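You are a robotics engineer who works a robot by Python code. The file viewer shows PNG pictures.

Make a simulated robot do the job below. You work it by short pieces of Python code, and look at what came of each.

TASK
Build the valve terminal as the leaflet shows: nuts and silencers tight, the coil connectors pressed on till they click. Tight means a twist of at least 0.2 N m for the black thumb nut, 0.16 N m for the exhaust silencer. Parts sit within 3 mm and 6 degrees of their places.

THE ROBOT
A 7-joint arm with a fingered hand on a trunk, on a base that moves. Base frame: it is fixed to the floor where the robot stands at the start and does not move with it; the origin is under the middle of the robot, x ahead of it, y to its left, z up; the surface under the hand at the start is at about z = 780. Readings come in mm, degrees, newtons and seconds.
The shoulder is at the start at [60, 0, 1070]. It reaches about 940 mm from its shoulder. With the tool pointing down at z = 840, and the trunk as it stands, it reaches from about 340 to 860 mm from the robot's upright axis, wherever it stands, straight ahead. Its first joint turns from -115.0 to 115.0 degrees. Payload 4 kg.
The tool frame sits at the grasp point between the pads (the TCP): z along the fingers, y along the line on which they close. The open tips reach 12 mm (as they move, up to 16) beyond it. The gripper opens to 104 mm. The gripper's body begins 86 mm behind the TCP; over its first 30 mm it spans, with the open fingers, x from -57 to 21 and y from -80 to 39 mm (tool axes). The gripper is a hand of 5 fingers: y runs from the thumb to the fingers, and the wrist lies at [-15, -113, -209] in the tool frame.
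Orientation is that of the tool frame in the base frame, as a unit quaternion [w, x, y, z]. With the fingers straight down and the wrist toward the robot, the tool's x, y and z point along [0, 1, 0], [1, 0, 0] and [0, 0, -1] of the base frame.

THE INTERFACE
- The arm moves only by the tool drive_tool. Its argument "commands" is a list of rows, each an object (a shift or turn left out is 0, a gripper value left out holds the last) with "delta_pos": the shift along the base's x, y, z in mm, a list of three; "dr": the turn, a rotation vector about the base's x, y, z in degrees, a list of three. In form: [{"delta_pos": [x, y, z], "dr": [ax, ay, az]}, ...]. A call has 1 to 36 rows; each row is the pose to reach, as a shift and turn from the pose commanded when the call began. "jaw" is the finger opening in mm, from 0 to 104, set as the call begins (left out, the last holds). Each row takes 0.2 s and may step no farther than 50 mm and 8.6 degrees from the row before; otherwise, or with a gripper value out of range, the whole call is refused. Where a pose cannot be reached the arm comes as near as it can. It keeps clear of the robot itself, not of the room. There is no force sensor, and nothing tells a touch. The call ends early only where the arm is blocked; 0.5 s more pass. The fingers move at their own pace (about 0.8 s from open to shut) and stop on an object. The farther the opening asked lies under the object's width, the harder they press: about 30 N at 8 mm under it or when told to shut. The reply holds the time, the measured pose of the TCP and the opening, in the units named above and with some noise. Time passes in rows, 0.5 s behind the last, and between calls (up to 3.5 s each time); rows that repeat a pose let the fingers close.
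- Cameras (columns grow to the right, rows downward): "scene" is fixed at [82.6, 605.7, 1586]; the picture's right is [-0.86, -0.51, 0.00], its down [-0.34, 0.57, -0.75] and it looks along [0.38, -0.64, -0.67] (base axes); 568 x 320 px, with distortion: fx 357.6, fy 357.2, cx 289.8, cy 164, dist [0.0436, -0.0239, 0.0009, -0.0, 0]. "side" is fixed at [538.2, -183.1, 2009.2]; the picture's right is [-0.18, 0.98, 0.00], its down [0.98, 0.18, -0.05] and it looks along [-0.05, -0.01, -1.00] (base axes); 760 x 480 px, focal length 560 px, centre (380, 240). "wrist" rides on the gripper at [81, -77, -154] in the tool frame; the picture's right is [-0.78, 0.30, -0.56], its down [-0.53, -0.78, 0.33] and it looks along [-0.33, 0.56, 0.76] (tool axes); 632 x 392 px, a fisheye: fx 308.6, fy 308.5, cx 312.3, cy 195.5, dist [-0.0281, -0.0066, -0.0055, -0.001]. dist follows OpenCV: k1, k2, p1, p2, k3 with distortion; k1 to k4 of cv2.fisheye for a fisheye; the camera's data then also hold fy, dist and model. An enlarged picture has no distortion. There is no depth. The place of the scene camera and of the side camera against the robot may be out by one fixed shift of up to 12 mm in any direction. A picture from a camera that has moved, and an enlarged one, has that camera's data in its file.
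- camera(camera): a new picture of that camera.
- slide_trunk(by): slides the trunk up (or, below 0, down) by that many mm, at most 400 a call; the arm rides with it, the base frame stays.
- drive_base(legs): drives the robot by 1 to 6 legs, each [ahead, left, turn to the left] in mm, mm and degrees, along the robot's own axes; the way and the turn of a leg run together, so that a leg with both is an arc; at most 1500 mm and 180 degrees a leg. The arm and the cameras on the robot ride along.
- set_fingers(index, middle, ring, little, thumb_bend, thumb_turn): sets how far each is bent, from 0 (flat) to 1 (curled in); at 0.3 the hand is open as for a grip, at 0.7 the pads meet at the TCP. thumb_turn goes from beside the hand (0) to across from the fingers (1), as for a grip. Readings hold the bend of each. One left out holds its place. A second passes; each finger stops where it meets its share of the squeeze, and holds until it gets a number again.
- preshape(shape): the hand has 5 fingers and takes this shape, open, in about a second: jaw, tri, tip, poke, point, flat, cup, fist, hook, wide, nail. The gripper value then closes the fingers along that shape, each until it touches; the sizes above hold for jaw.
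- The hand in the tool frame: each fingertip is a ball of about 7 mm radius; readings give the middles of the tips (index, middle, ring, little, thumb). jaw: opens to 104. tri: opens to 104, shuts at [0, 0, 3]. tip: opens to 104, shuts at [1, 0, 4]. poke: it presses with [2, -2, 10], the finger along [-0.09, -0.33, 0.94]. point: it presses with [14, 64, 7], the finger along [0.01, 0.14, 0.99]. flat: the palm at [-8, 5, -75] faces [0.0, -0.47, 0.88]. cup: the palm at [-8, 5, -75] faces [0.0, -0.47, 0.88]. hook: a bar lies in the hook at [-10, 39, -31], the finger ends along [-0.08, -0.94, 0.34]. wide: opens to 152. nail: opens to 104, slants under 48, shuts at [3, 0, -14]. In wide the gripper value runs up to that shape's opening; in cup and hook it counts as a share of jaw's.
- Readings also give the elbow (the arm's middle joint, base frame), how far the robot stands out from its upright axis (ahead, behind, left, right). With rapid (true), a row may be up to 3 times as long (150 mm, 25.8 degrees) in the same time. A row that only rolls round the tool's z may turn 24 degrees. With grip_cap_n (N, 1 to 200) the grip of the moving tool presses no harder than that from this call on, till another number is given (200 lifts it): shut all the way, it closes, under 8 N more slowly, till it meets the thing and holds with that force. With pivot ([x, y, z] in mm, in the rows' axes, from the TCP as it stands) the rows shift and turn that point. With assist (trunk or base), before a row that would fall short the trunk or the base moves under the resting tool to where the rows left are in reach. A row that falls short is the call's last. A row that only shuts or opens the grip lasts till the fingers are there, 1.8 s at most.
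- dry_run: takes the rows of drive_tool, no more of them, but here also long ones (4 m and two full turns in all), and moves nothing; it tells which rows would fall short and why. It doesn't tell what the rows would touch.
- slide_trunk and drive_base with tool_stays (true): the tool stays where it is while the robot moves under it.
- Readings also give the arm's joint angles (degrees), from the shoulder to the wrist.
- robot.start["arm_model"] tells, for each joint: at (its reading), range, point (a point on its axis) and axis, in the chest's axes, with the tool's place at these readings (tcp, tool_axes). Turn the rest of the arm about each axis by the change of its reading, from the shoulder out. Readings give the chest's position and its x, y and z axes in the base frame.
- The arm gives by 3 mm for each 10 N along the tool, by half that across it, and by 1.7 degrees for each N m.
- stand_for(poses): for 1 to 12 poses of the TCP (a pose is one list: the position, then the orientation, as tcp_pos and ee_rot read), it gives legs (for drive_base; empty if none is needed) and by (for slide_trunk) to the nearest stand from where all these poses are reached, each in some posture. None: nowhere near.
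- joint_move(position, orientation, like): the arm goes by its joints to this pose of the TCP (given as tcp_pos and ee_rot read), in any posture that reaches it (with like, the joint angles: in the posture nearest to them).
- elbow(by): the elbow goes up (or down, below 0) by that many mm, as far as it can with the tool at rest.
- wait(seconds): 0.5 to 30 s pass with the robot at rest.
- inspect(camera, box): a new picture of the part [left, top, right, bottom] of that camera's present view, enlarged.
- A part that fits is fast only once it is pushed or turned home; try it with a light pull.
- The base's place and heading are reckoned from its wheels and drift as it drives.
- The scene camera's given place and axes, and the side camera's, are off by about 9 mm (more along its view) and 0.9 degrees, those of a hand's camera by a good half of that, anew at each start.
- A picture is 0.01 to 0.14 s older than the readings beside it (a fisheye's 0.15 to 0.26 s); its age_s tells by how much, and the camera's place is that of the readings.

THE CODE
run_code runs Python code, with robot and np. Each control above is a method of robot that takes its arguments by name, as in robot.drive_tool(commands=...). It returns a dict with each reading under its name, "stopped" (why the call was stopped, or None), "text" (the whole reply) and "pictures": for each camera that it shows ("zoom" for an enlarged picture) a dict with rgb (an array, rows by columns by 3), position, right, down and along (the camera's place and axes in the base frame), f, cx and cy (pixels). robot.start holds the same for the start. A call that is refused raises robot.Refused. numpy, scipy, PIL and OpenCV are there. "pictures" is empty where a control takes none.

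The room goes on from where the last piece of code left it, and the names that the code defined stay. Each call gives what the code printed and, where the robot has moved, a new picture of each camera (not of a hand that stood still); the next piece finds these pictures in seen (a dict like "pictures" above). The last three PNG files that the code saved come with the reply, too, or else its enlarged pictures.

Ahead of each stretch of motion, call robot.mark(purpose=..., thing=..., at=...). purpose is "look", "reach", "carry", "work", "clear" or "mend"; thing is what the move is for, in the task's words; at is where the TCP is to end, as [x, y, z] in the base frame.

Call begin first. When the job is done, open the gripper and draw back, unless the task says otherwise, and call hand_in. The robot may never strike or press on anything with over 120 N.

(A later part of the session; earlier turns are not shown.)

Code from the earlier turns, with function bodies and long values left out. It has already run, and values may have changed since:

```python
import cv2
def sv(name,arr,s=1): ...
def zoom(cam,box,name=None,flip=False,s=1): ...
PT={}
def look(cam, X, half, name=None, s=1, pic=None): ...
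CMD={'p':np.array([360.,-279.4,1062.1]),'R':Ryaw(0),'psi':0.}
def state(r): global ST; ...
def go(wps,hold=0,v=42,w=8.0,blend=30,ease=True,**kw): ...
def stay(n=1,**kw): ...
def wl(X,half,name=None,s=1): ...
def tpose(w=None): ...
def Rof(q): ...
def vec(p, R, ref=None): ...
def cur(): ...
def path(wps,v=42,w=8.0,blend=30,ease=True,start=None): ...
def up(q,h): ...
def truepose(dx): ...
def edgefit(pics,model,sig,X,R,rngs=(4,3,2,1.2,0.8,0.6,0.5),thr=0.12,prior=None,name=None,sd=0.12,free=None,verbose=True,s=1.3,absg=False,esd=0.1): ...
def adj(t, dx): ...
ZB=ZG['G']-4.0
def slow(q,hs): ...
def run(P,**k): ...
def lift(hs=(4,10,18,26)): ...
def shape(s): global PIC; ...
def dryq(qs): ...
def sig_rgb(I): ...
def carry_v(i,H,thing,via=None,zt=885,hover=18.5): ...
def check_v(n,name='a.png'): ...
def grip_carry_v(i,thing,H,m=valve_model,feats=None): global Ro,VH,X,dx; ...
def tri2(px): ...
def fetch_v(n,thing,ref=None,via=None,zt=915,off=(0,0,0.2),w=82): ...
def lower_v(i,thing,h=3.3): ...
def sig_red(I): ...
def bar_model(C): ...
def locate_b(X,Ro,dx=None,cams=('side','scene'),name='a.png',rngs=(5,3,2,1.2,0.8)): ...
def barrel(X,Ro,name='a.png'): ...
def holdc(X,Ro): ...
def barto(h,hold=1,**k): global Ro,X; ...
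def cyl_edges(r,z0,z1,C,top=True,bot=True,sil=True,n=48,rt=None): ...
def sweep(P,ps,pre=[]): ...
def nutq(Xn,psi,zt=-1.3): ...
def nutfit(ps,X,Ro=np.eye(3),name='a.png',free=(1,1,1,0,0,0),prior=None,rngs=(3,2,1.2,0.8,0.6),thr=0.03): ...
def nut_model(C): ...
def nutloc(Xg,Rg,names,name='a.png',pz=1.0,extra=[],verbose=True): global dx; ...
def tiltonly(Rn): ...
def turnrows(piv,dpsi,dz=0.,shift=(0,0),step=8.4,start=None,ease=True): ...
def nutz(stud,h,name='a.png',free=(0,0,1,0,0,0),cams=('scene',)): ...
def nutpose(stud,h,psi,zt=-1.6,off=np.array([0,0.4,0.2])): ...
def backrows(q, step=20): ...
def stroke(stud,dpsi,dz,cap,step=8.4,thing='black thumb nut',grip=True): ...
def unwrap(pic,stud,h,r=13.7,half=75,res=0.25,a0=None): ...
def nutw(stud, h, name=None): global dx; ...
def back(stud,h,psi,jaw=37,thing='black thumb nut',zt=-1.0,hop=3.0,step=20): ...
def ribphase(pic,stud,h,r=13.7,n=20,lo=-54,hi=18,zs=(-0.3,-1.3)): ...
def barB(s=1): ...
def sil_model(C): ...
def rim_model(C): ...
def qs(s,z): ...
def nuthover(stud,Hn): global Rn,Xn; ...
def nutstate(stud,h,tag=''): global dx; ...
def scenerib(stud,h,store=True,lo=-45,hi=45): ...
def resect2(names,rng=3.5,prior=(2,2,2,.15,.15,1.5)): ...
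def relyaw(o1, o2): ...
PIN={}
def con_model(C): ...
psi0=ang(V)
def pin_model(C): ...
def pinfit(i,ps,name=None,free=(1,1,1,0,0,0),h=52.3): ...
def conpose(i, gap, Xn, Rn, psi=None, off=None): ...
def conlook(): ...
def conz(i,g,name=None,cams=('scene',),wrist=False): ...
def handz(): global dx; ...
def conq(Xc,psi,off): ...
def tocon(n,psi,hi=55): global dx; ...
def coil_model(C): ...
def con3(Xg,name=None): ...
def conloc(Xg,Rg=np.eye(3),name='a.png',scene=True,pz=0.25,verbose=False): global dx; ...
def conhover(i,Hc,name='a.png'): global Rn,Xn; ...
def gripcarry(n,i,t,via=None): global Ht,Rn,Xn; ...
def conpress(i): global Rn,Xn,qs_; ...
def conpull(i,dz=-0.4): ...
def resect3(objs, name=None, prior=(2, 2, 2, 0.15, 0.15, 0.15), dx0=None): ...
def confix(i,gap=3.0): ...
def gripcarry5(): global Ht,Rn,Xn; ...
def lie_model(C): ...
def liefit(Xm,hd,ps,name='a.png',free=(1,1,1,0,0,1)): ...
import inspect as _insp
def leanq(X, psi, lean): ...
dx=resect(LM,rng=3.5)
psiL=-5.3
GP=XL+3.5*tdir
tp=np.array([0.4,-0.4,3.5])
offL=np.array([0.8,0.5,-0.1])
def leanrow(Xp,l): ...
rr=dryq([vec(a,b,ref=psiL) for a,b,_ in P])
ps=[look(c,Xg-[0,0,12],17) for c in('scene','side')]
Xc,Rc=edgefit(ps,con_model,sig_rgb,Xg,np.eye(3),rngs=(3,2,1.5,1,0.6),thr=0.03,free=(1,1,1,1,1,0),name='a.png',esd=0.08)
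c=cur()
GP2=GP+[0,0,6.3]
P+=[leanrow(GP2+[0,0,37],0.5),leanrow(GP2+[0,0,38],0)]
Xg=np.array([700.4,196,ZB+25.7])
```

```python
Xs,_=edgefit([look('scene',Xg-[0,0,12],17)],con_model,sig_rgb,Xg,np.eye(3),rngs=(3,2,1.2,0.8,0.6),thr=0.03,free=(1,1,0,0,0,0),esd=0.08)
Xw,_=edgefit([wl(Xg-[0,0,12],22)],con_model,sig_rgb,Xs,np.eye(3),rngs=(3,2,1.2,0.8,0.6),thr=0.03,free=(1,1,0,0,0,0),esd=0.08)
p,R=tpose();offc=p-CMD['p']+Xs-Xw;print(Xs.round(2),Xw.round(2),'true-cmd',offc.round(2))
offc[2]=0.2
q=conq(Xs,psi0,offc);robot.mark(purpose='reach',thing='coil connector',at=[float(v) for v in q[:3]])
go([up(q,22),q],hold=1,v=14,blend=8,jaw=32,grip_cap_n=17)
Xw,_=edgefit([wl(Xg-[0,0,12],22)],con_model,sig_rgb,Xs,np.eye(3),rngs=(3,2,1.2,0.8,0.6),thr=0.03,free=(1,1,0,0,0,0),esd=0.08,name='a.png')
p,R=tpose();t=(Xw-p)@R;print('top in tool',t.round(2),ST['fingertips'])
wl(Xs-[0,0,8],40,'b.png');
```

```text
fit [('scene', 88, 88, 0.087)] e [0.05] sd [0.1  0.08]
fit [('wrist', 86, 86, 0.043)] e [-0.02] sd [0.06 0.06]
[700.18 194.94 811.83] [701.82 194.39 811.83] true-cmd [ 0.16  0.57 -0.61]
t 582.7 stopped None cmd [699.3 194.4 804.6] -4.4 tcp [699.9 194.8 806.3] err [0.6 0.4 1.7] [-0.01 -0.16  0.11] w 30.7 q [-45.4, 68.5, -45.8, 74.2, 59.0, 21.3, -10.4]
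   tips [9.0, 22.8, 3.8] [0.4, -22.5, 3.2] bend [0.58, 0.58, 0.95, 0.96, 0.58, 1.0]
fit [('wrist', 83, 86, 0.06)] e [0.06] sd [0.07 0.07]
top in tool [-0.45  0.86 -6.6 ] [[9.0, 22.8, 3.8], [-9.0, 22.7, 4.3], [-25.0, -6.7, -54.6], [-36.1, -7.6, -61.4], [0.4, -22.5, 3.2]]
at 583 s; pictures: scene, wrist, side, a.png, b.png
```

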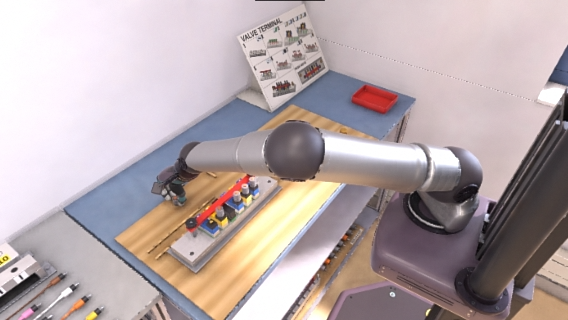

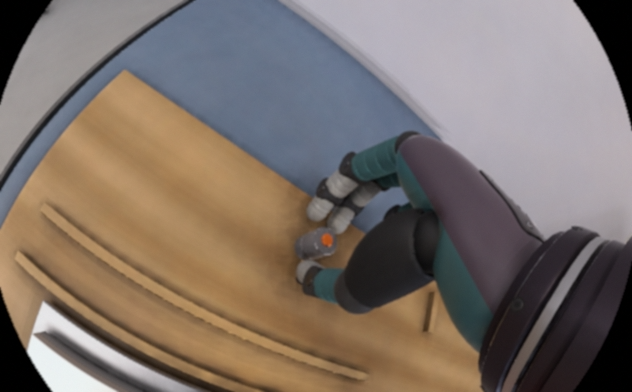

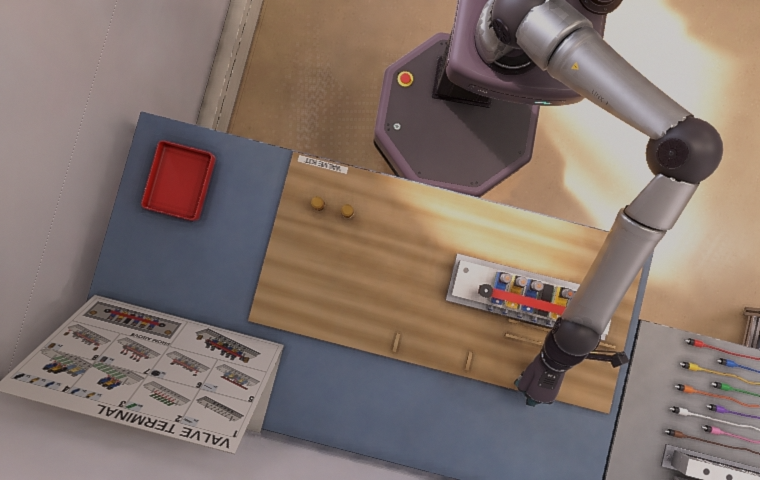

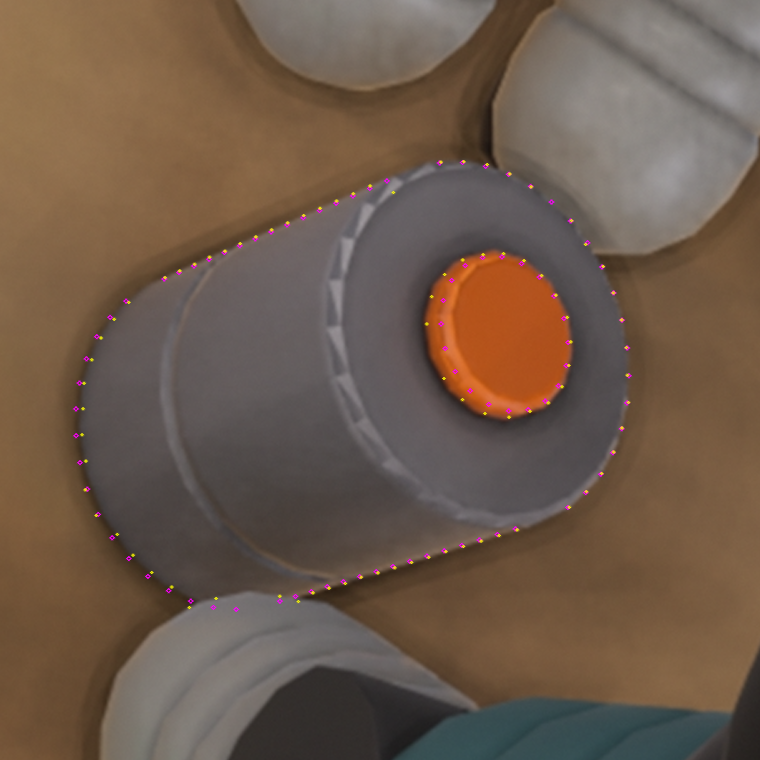

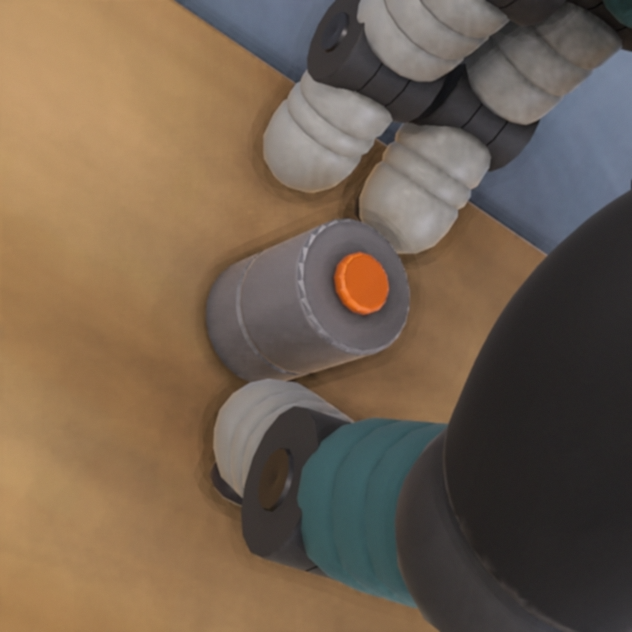

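```python
robot.mark(purpose='reach',thing='coil connector',at=[float(v) for v in CMD['p']])
stay(1,jaw=6,grip_cap_n=16);print(ST['fingertips'])
p,R=tpose();Xg=p+R@t
Xn,Rn=edgefit([wl(Xg-[0,0,12],22)],con_model,sig_rgb,Xg,np.eye(3),rngs=(3,2,1.2,0.8,0.6),thr=0.03,free=(1,1,1,1,1,0),prior=np.array([2,2,.25,30,30,30]),esd=0.08,name='a.png');Rn=tiltonly(Rn)
print('top in tool',((Xn-p)@R).round(2),'tilt',np.degrees(Rn[:2,2]).round(1))
sv('b.png',np.hstack([wl(Xg-[0,0,12],32)['rgb'],cv2.resize(look('scene',Xg-[0,0,12],26)['rgb'],(1122,632))]))
```

```text
t 584.0 stopped None cmd [699.3 194.4 804.6] -4.4 tcp [699.8 194.7 806.3] err [0.5 0.3 1.7] [-0.01 -0.16  0.11] w 12.5 q [-45.5, 68.5, -45.8, 74.2, 59.0, 21.3, -10.4]
   tips [9.4, 12.8, 4.7] [-0.1, -11.3, 2.1] bend [0.66, 0.67, 0.99, 1.0, 0.66, 1.0]
[[9.4, 12.8, 4.7], [-9.8, 12.2, 3.2], [-24.4, -7.3, -62.3], [-36.4, -6.8, -68.1], [-0.1, -11.3, 2.1]]
fit [('wrist', 73, 86, 0.093)] e [0.12] sd [0.17 0.19 0.25 0.4  0.45]
top in tool [-0.58  3.42 -6.66] tilt [0.7 3.3]
at 584 s; pictures: scene, wrist, side, a.png, b.png
```

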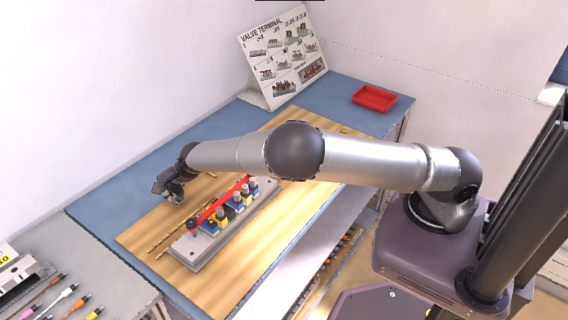

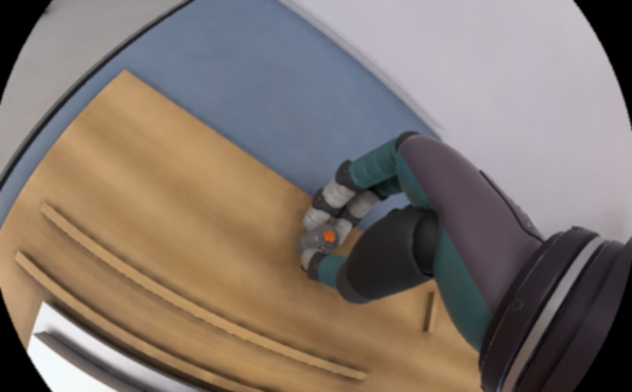

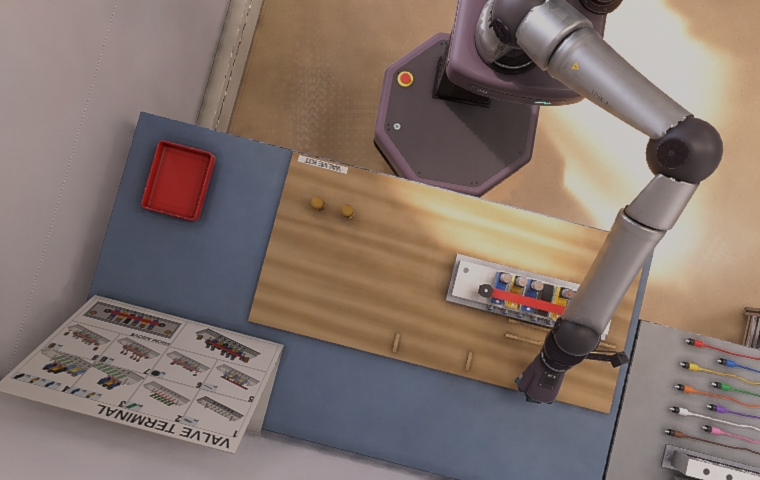

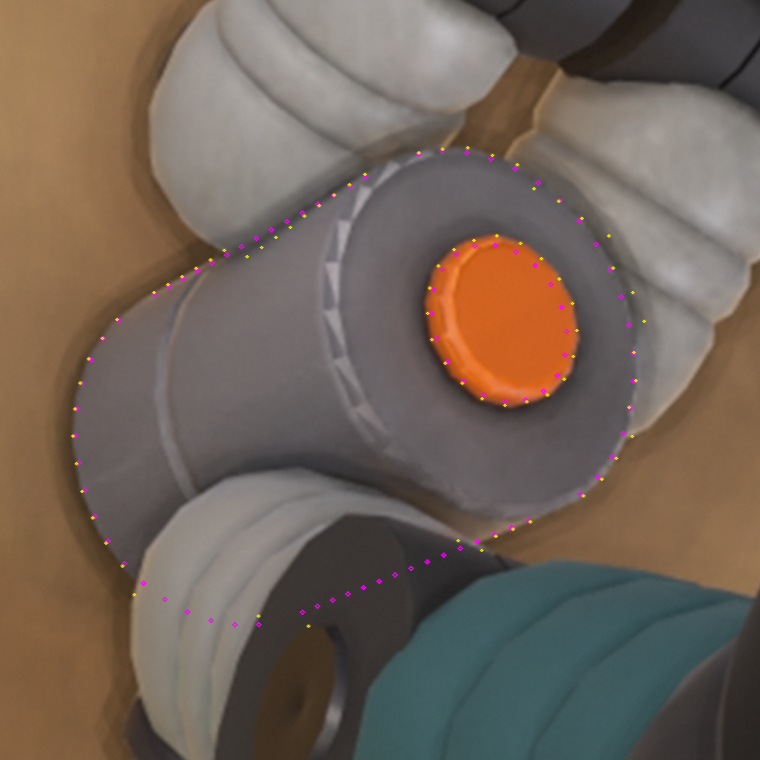

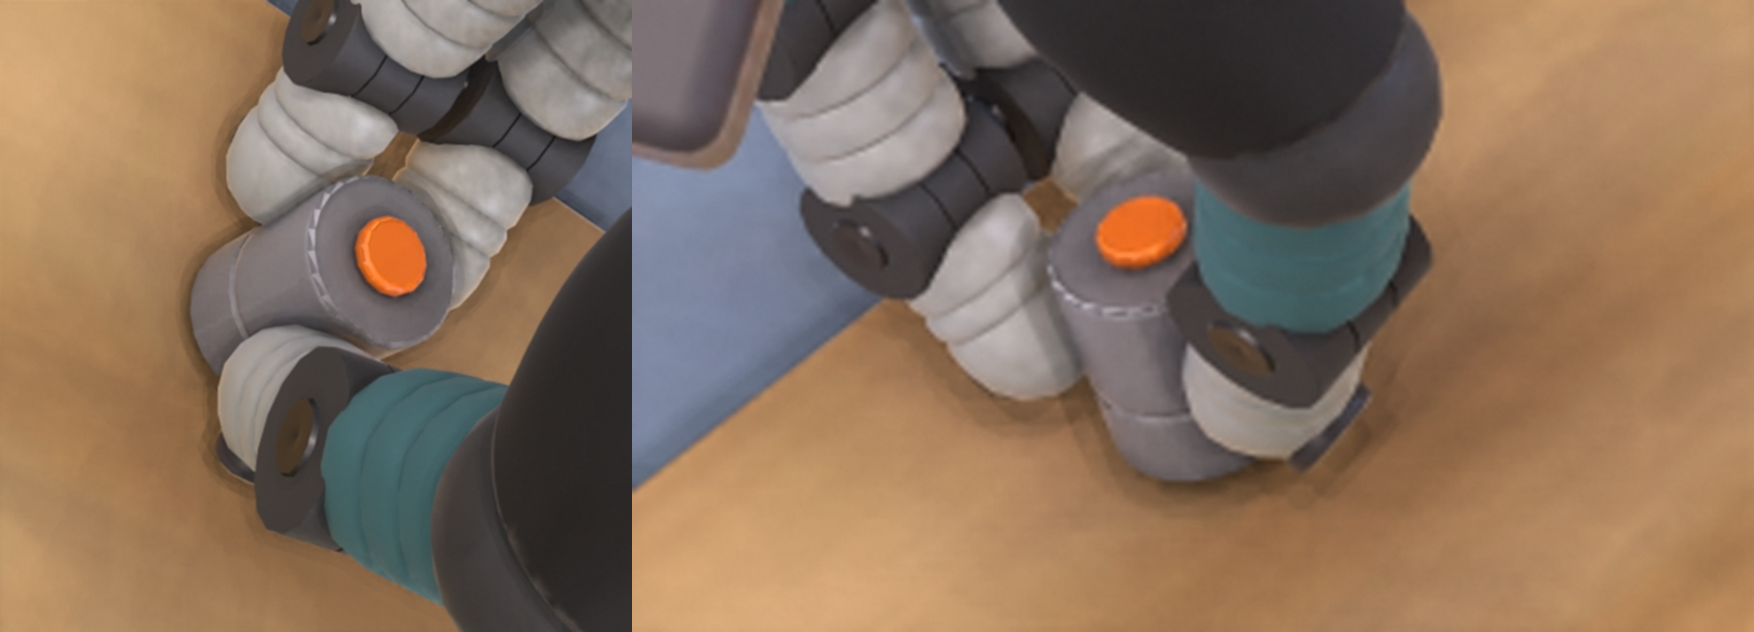

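```python
Ht=((Xn-p)@R,R.T@Rn)
q,_=conpose(5,4.5,CMD['p']+CMD['R']@Ht[0],CMD['R']@Ht[1],psi=psi0)
robot.mark(purpose='carry',thing='coil connector',at=[float(v) for v in q[:3]])
P,e=lift((2,6,11,14,15));run(P)
def inhand(Ht,name='a.png',pz=0.6):
    p,R=tpose();Xg=p+R@Ht[0]
    Xn,Rn=edgefit([wl(Xg-[0,0,12],22)],con_model,sig_rgb,Xg,R@Ht[1],rngs=(3,2,1.2,0.8,0.6),thr=0.03,free=(1,1,1,1,1,0),prior=np.array([2,2,pz,30,30,30]),esd=0.08,name=name);Rn=tiltonly(Rn)
    print('top in tool',((Xn-p)@R).round(2),'tilt',np.degrees(Rn[:2,2]).round(1));return ((Xn-p)@R,R.T@Rn)
Ht=inhand(Ht);print(ST['fingertips'])
Xg=CMD['p']+CMD['R']@Ht[0]
sv('b.png',np.hstack([wl(Xg-[0,0,12],32)['rgb'],cv2.resize(look('scene',Xg-[0,0,12],26)['rgb'],(1122,632))]))
```

```text
t 585.4 stopped None cmd [699.3 194.4 819.6] -4.4 tcp [699.2 195.4 820.5] err [-0.1  1.   0.9] [-0.01 -0.16  0.11] w 11.9 q [-46.6, 67.5, -48.0, 74.7, 59.6, 23.3, -10.5]
   tips [9.4, 12.8, 4.7] [-0.1, -11.3, 2.1] bend [0.66, 0.66, 1.0, 1.0, 0.66, 1.0]
fit [('wrist', 70, 86, 0.102)] e [0.07] sd [0.33 0.36 0.55 0.39 0.45]
top in tool [-0.43  3.4  -6.75] tilt [0.8 2.8]
[[9.4, 12.8, 4.7], [-8.5, 13.1, 4.6], [-25.1, -4.4, -65.6], [-36.3, -7.0, -70.2], [-0.1, -11.3, 2.1]]
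at 585 s; pictures: scene, wrist, side, a.png, b.png
```

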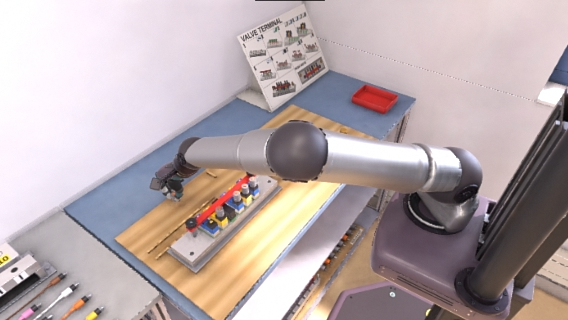

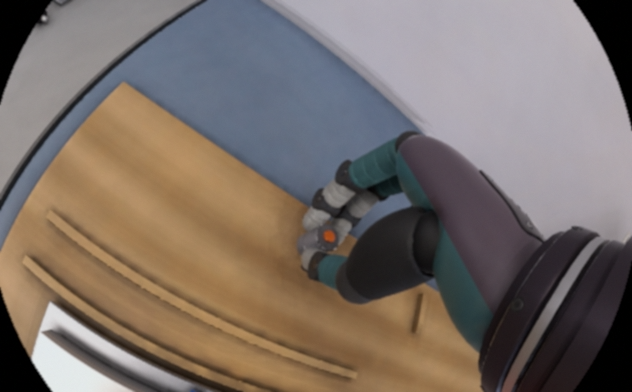

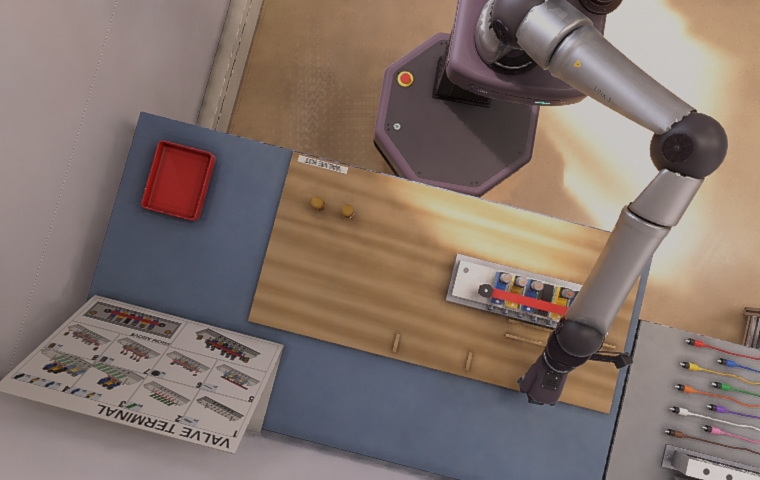

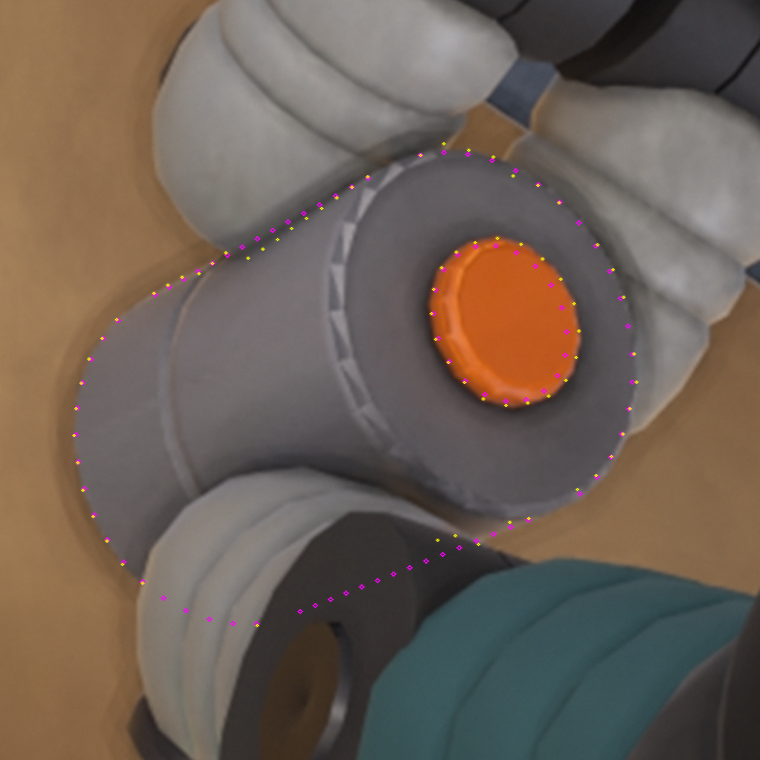

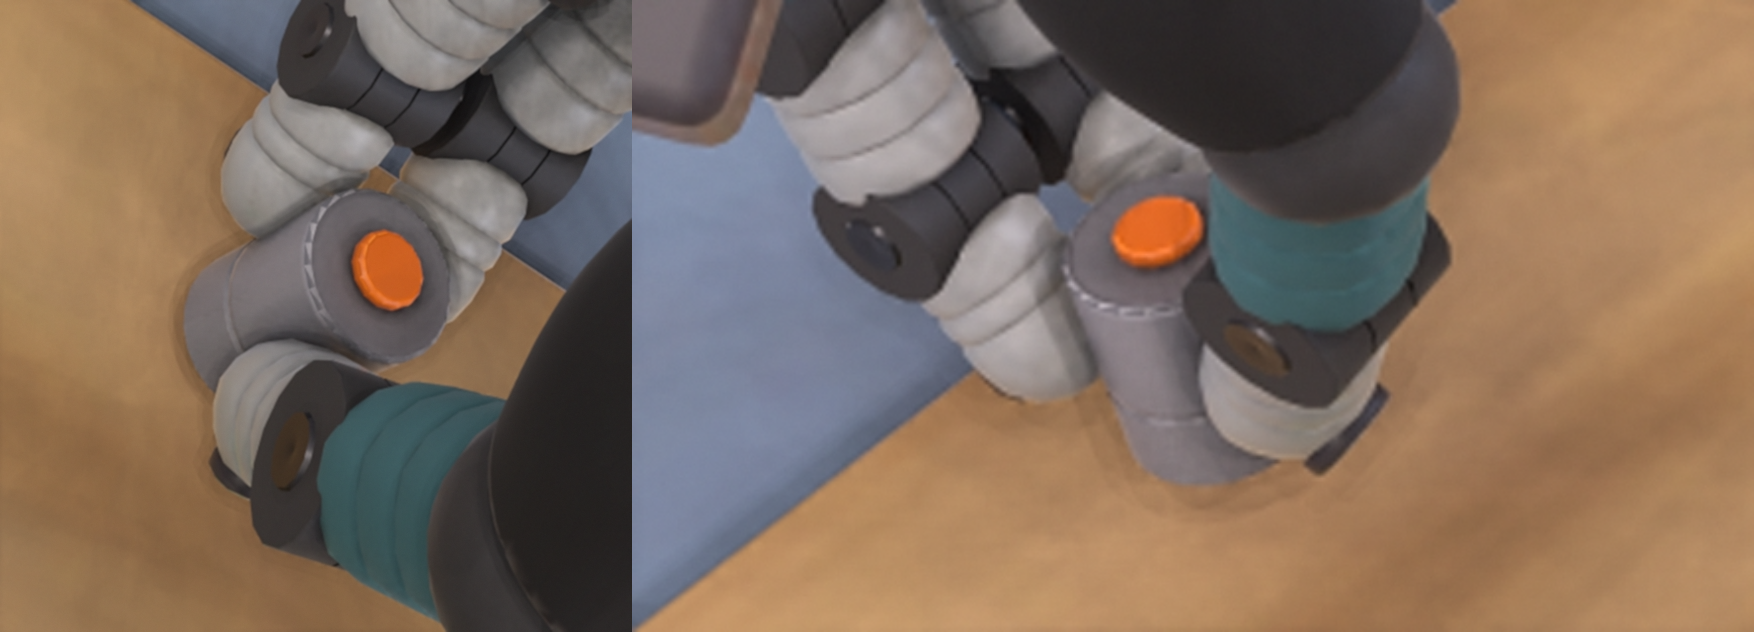

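```python
q,_=conpose(5,4.5,CMD['p']+CMD['R']@Ht[0],CMD['R']@Ht[1],psi=psi0);q[:3]-=[0.2,0.6,-0.3];c=cur();print(q)
robot.mark(purpose='carry',thing='coil connector',at=[float(v) for v in q[:3]])
m=c*0.75+q*0.25;m[2]=922
P=path([m,up(q,27),q],v=36,blend=35);run(P+[P[-1]]);print(ST['fingertips'],ST['elbow'])
e=conhover(5,Ht);conlook()
```

```text
[514.71655086 241.41070025 899.42755146  -4.36072642   2.70121057  -1.07739752]
t 588.1 stopped None cmd [514.7 241.4 899.4] -4.4 tcp [514.9 243.  901.2] err [0.2 1.6 1.8] [-0.14  0.17 -0.02] w 11.7 q [-77.5, 45.6, -57.7, 108.9, 55.0, 16.3, -4.3]
   tips [9.6, 12.0, 4.2] [-1.1, -11.7, 1.7] bend [0.66, 0.66, 1.0, 1.0, 0.66, 1.0]
[[9.6, 12.0, 4.2], [-10.6, 12.0, 3.7], [-25.3, -3.9, -64.8], [-36.3, -7.0, -70.2], [-1.1, -11.7, 1.7]] [115.1, 244.3, 1316.3]
resect ['sA', 'sB', 'k1', 'k2', 'tB'] true-reported [-2.11  0.75  0.33  0.12 -0.01 -0.07] rms 0.078
true-cmd [-0.23  1.32  1.4 ] top in tool [-0.73  2.97 -6.81] tilt [-0.4 -0.2]
bottom - pin [-0.68  0.56  6.22]
at 588 s; pictures: scene, wrist, side, a.png, b.png
```

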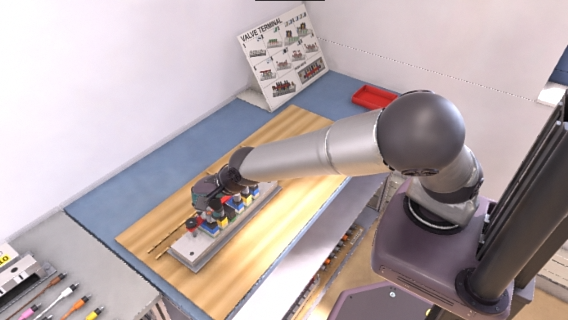

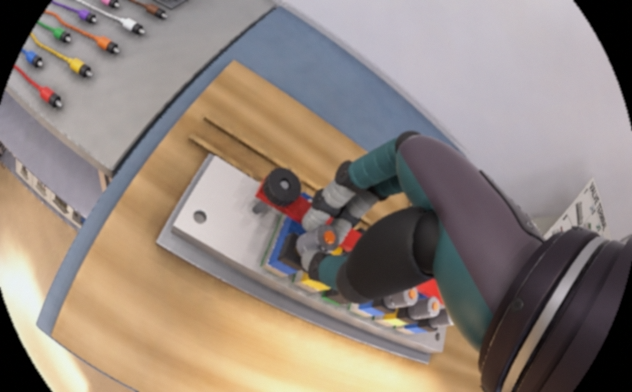

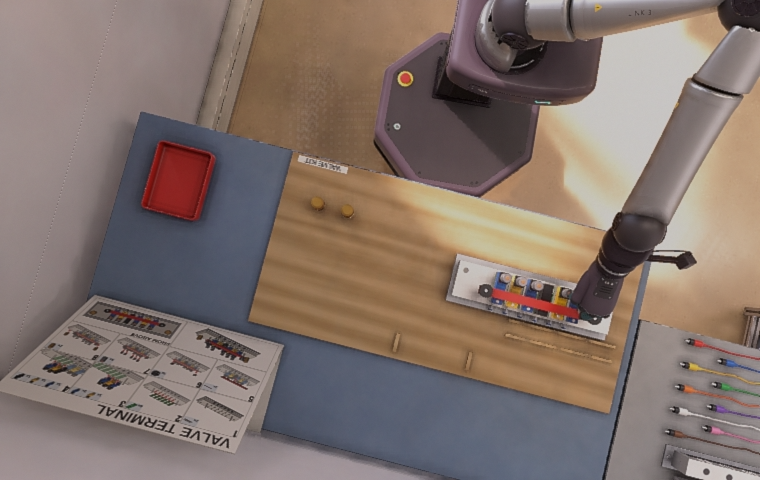

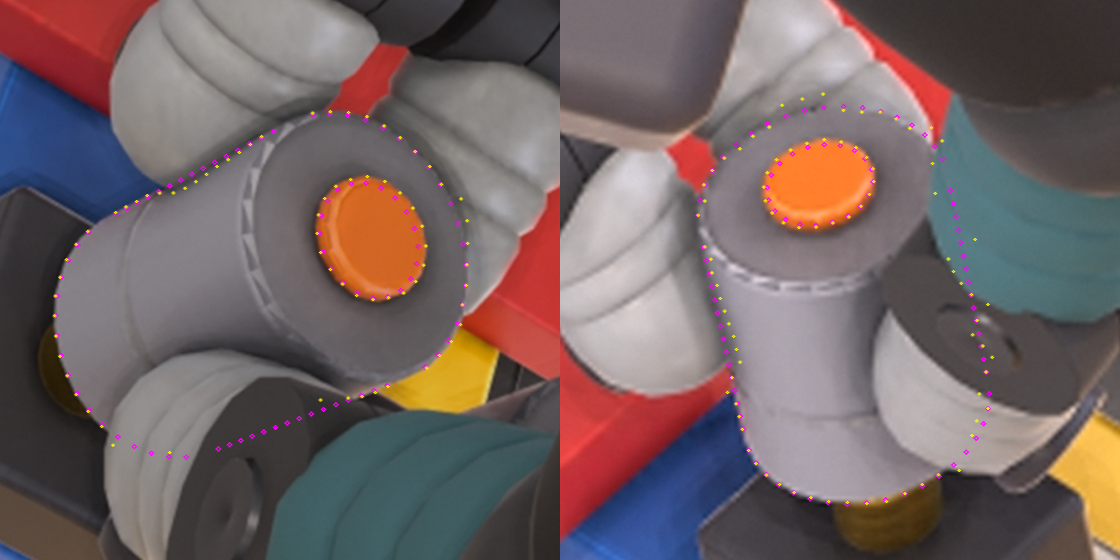

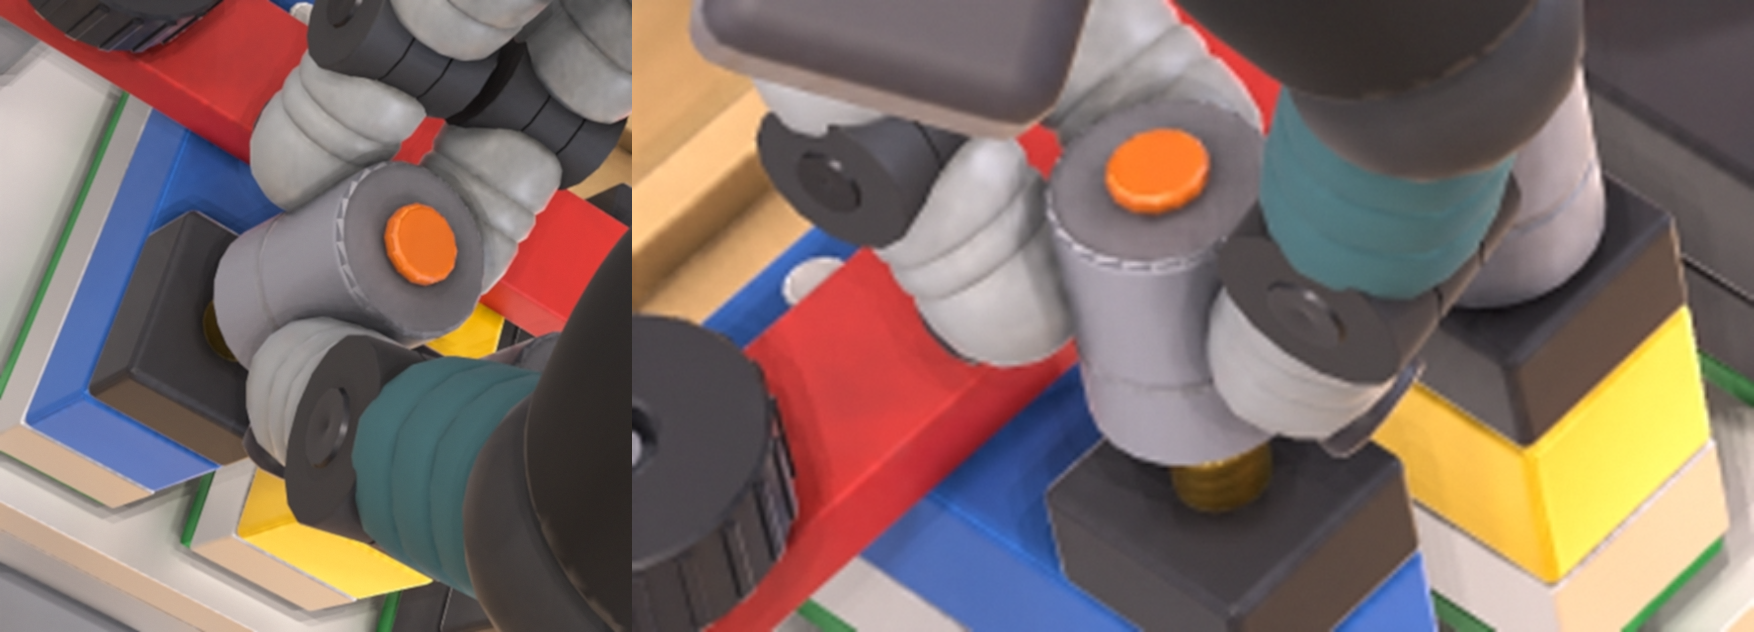

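```python
src=_insp.getsource(conpress).replace('jaw=5,grip_cap_n=28','jaw=2.8,grip_cap_n=26');exec(src)
ok=conpress(5);print(ok)
```

```text
t 589.2 stopped None cmd [515.5 240.9 888.6] -4.4 tcp [516.8 242.1 889.9] err [1.3 1.2 1.3] [ 0.03 -0.12 -0.09] w 11.7 q [-75.6, 45.8, -55.0, 109.1, 56.1, 14.2, -5.5]
   tips [9.6, 12.0, 4.2] [-1.1, -11.7, 1.7] bend [0.66, 0.66, 1.0, 1.0, 0.66, 1.0]
gap -3.22 [0.41 0.39 1.7 ]
t 590.9 stopped None cmd [514.9 240.3 877.1] -4.4 tcp [515.7 240.4 884.9] err [0.8 0.1 7.8] [ 0.   -0.77 -0.03] w 9.0 q [-74.4, 45.9, -53.2, 109.3, 56.7, 12.4, -6.3]
   tips [9.7, 11.7, 2.8] [-1.8, -9.5, 2.5] bend [0.67, 0.68, 1.0, 1.0, 0.67, 1.0]
[[9.7, 11.7, 2.8], [-10.1, 10.9, 2.7], [-25.3, -3.9, -64.8], [-36.3, -7.0, -70.2], [-1.8, -9.5, 2.5]]
pressed: gap -6.43 [ 1.04 -0.03  7.22] free [0.41 0.39 1.7 ]
False
at 591 s; pictures: scene, wrist, side, a.png, b.png
```

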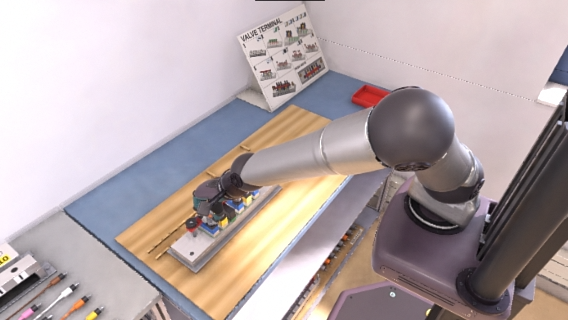

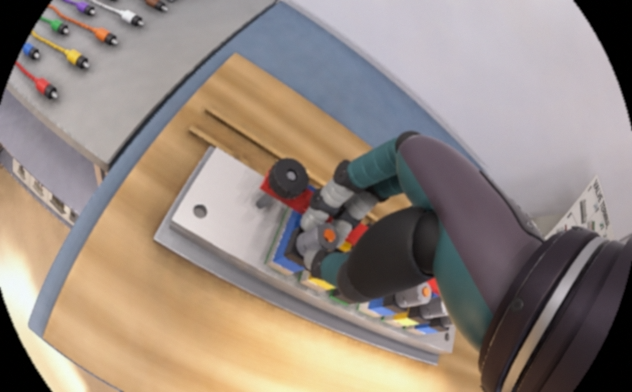

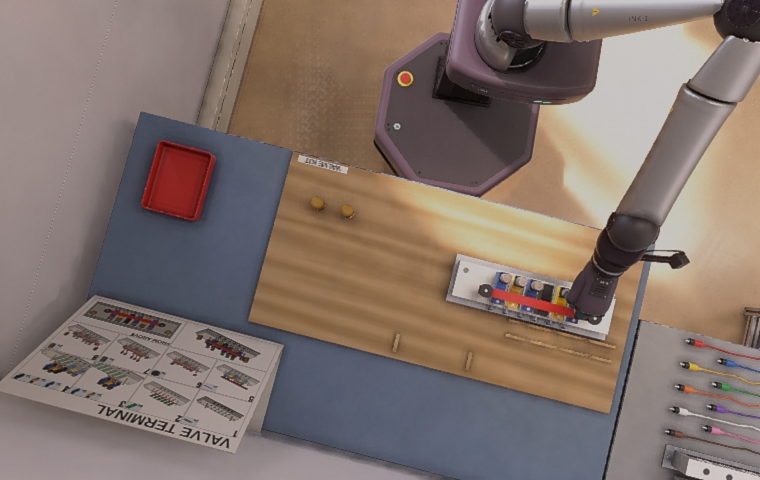

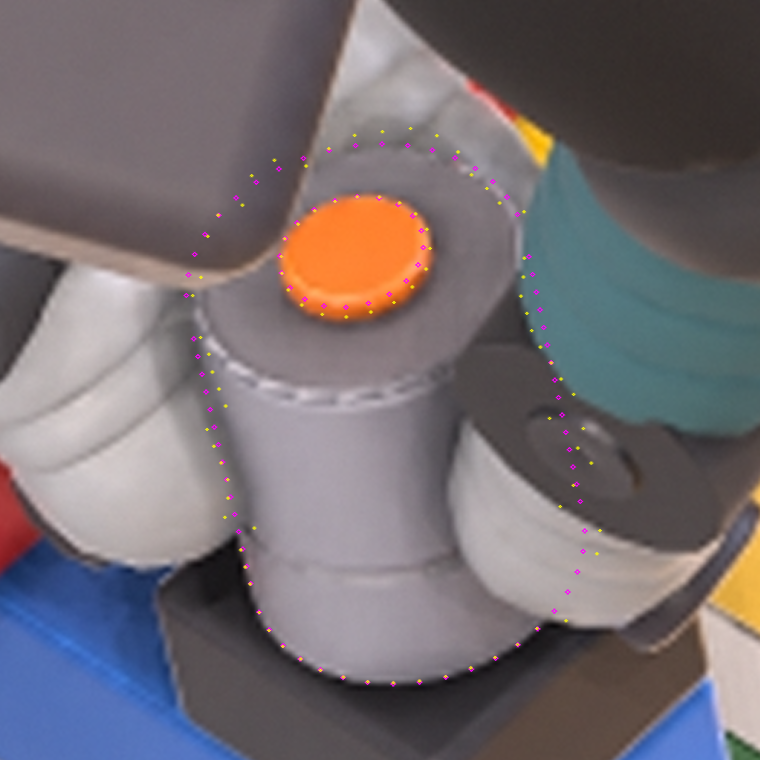

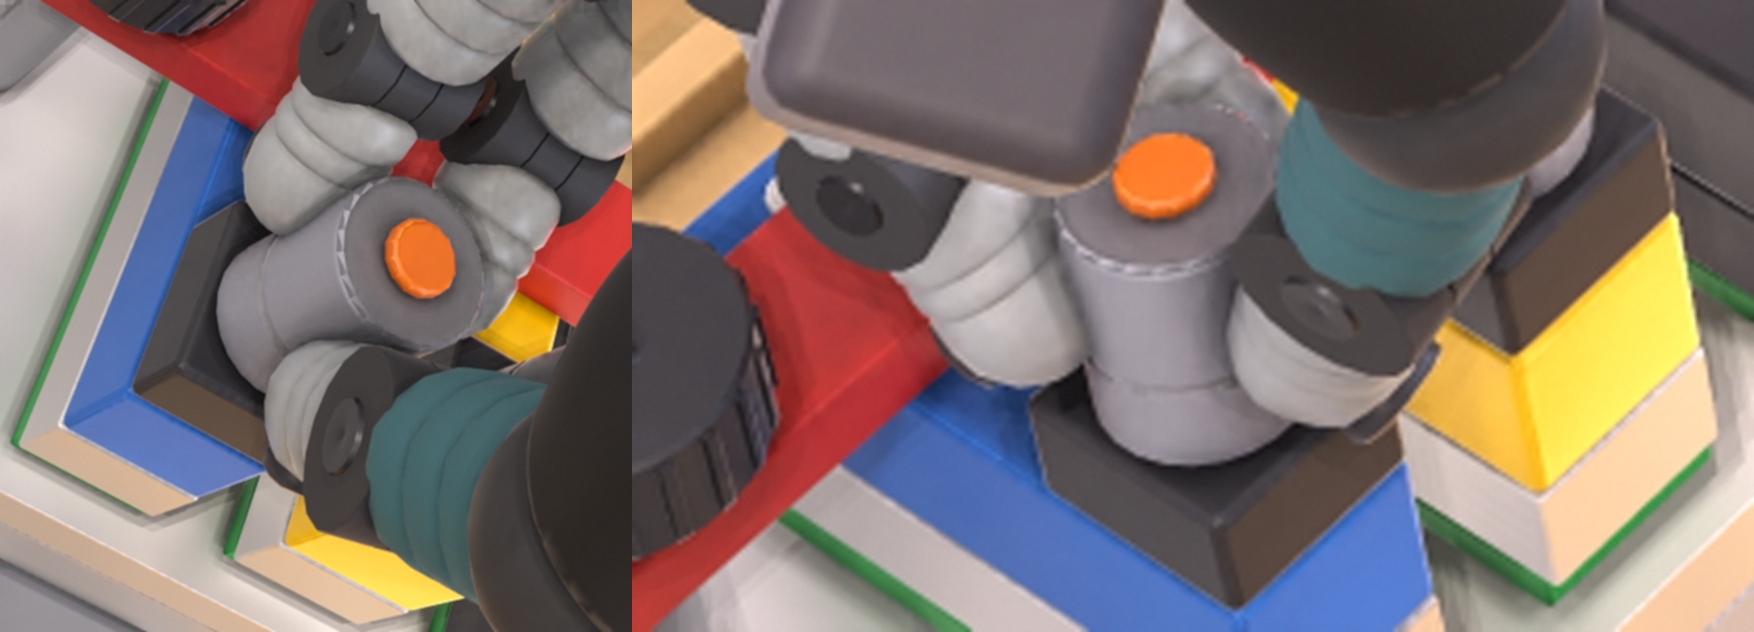

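```python
g=conpull(5,dz=-1.6);print(ST['fingertips'])
p,R=truepose(dx);Xg=PIN[5]+[0,0,-7+25.7]
Xc,Rc=edgefit([adj(wl(Xg-[0,0,11],24),dx),look('scene',Xg-[0,0,12],17)],con_model,sig_rgb,Xg,np.eye(3),rngs=(1.5,1,0.6),thr=0.03,free=(1,1,1,0,0,0),name='a.png',esd=0.08);print((Xc-Xg).round(2))
```

```text
t 592.5 stopped None cmd [515.5 240.9 887. ] -4.4 tcp [516.5 240.5 886.7] err [ 1.  -0.4 -0.3] [-0.21 -0.03  0.07] w 9.1 q [-75.2, 45.9, -54.3, 109.3, 55.9, 13.6, -5.5]
   tips [8.0, 13.8, 3.2] [-0.8, -10.7, 2.1] bend [0.65, 0.68, 1.0, 1.0, 0.67, 1.0]
pulled: gap -6.78 [-0.1  -1.04 -1.54]
[[8.0, 13.8, 3.2], [-10.1, 10.9, 2.7], [-25.3, -3.9, -64.8], [-36.3, -7.0, -70.2], [-0.8, -10.7, 2.1]]
fit [('wrist', 72, 86, 0.135), ('scene', 85, 88, 0.274)] e [0.04 0.01] sd [0.46 0.42 0.85]
[ 1.28 -0.94 -2.13]
at 593 s; pictures: scene, wrist, side, c.png, a.png
```

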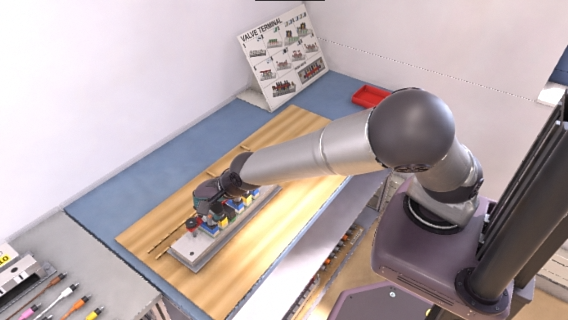

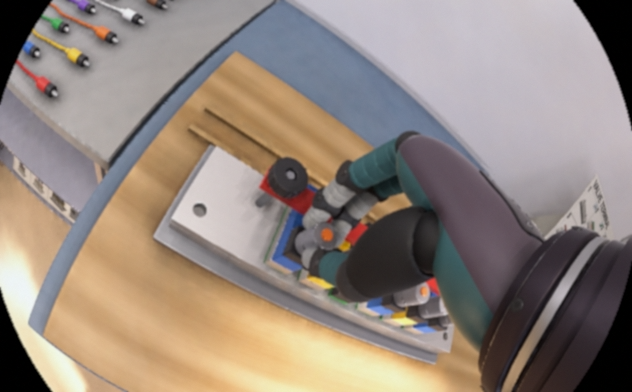

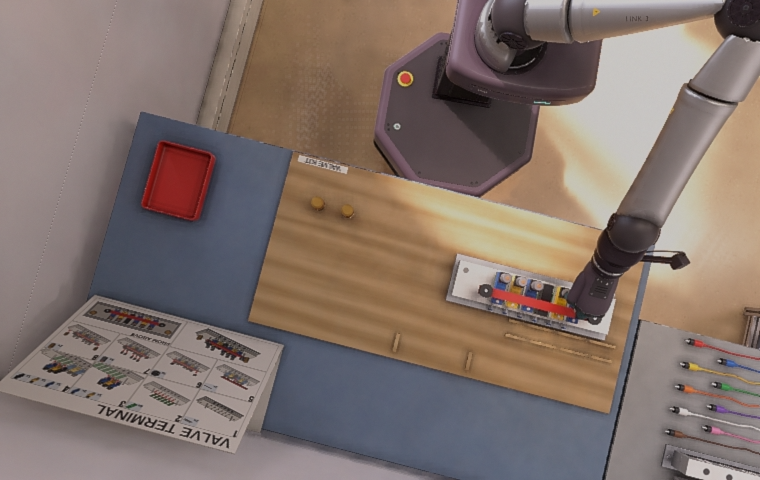

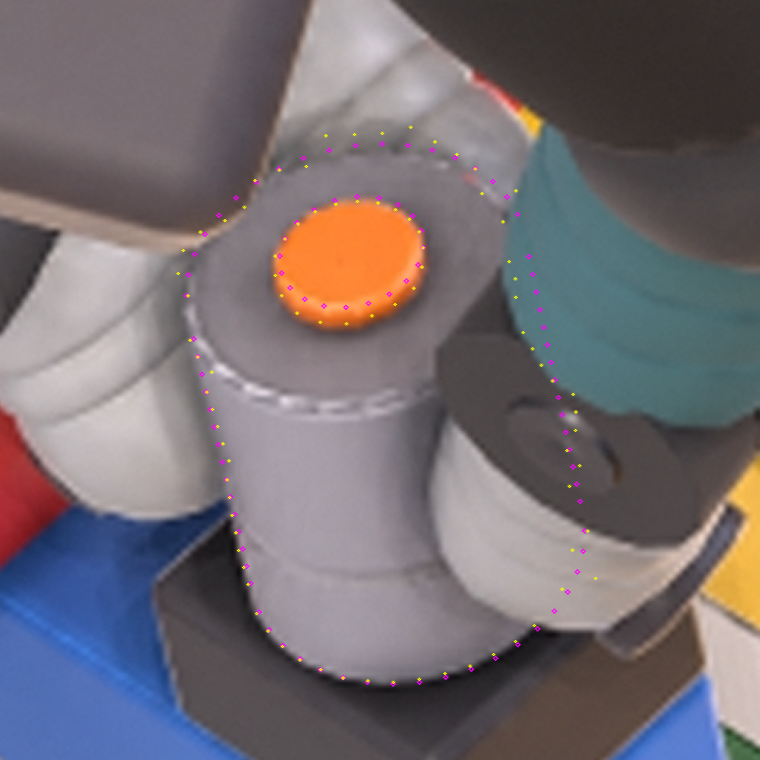

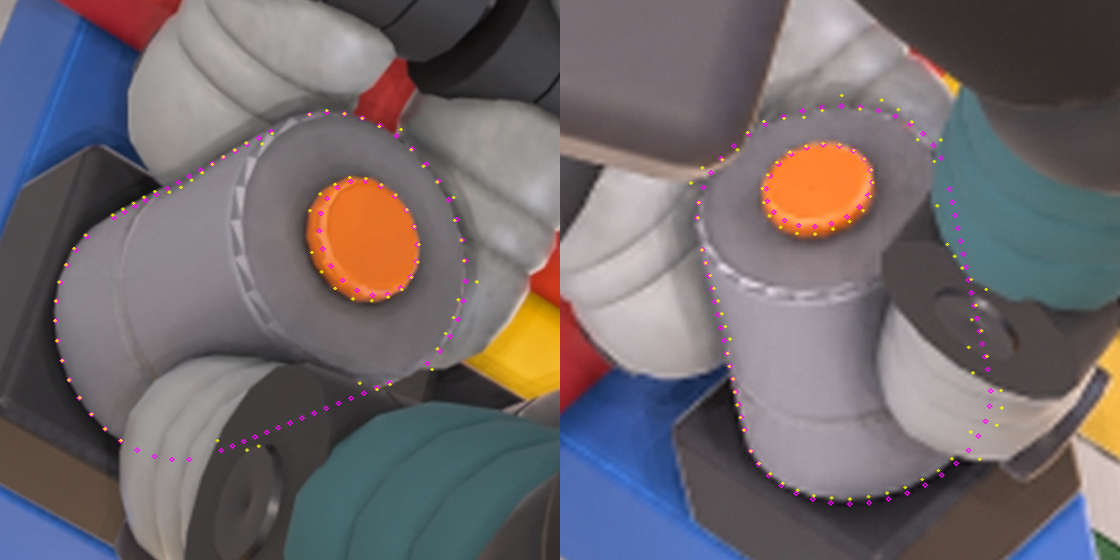

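```python
S1,S2=PT['sil1'],PT['sil2']
a=look('scene',S1-[0,0,25],34)['rgb'];b=look('scene',S2-[0,0,25],34)['rgb']
sv('a.png',np.vstack([a,b]),2)
a=look('side',(S1+S2)/2-[0,0,25],40)['rgb'];sv('b.png',a,1.5)
z=zoom('side',[0,290,300,460],None,False,1);sv('c.png',z['rgb'][::-1,::-1].copy(),1.6)
```

```text
at 593 s; pictures: a.png, b.png, c.png
```

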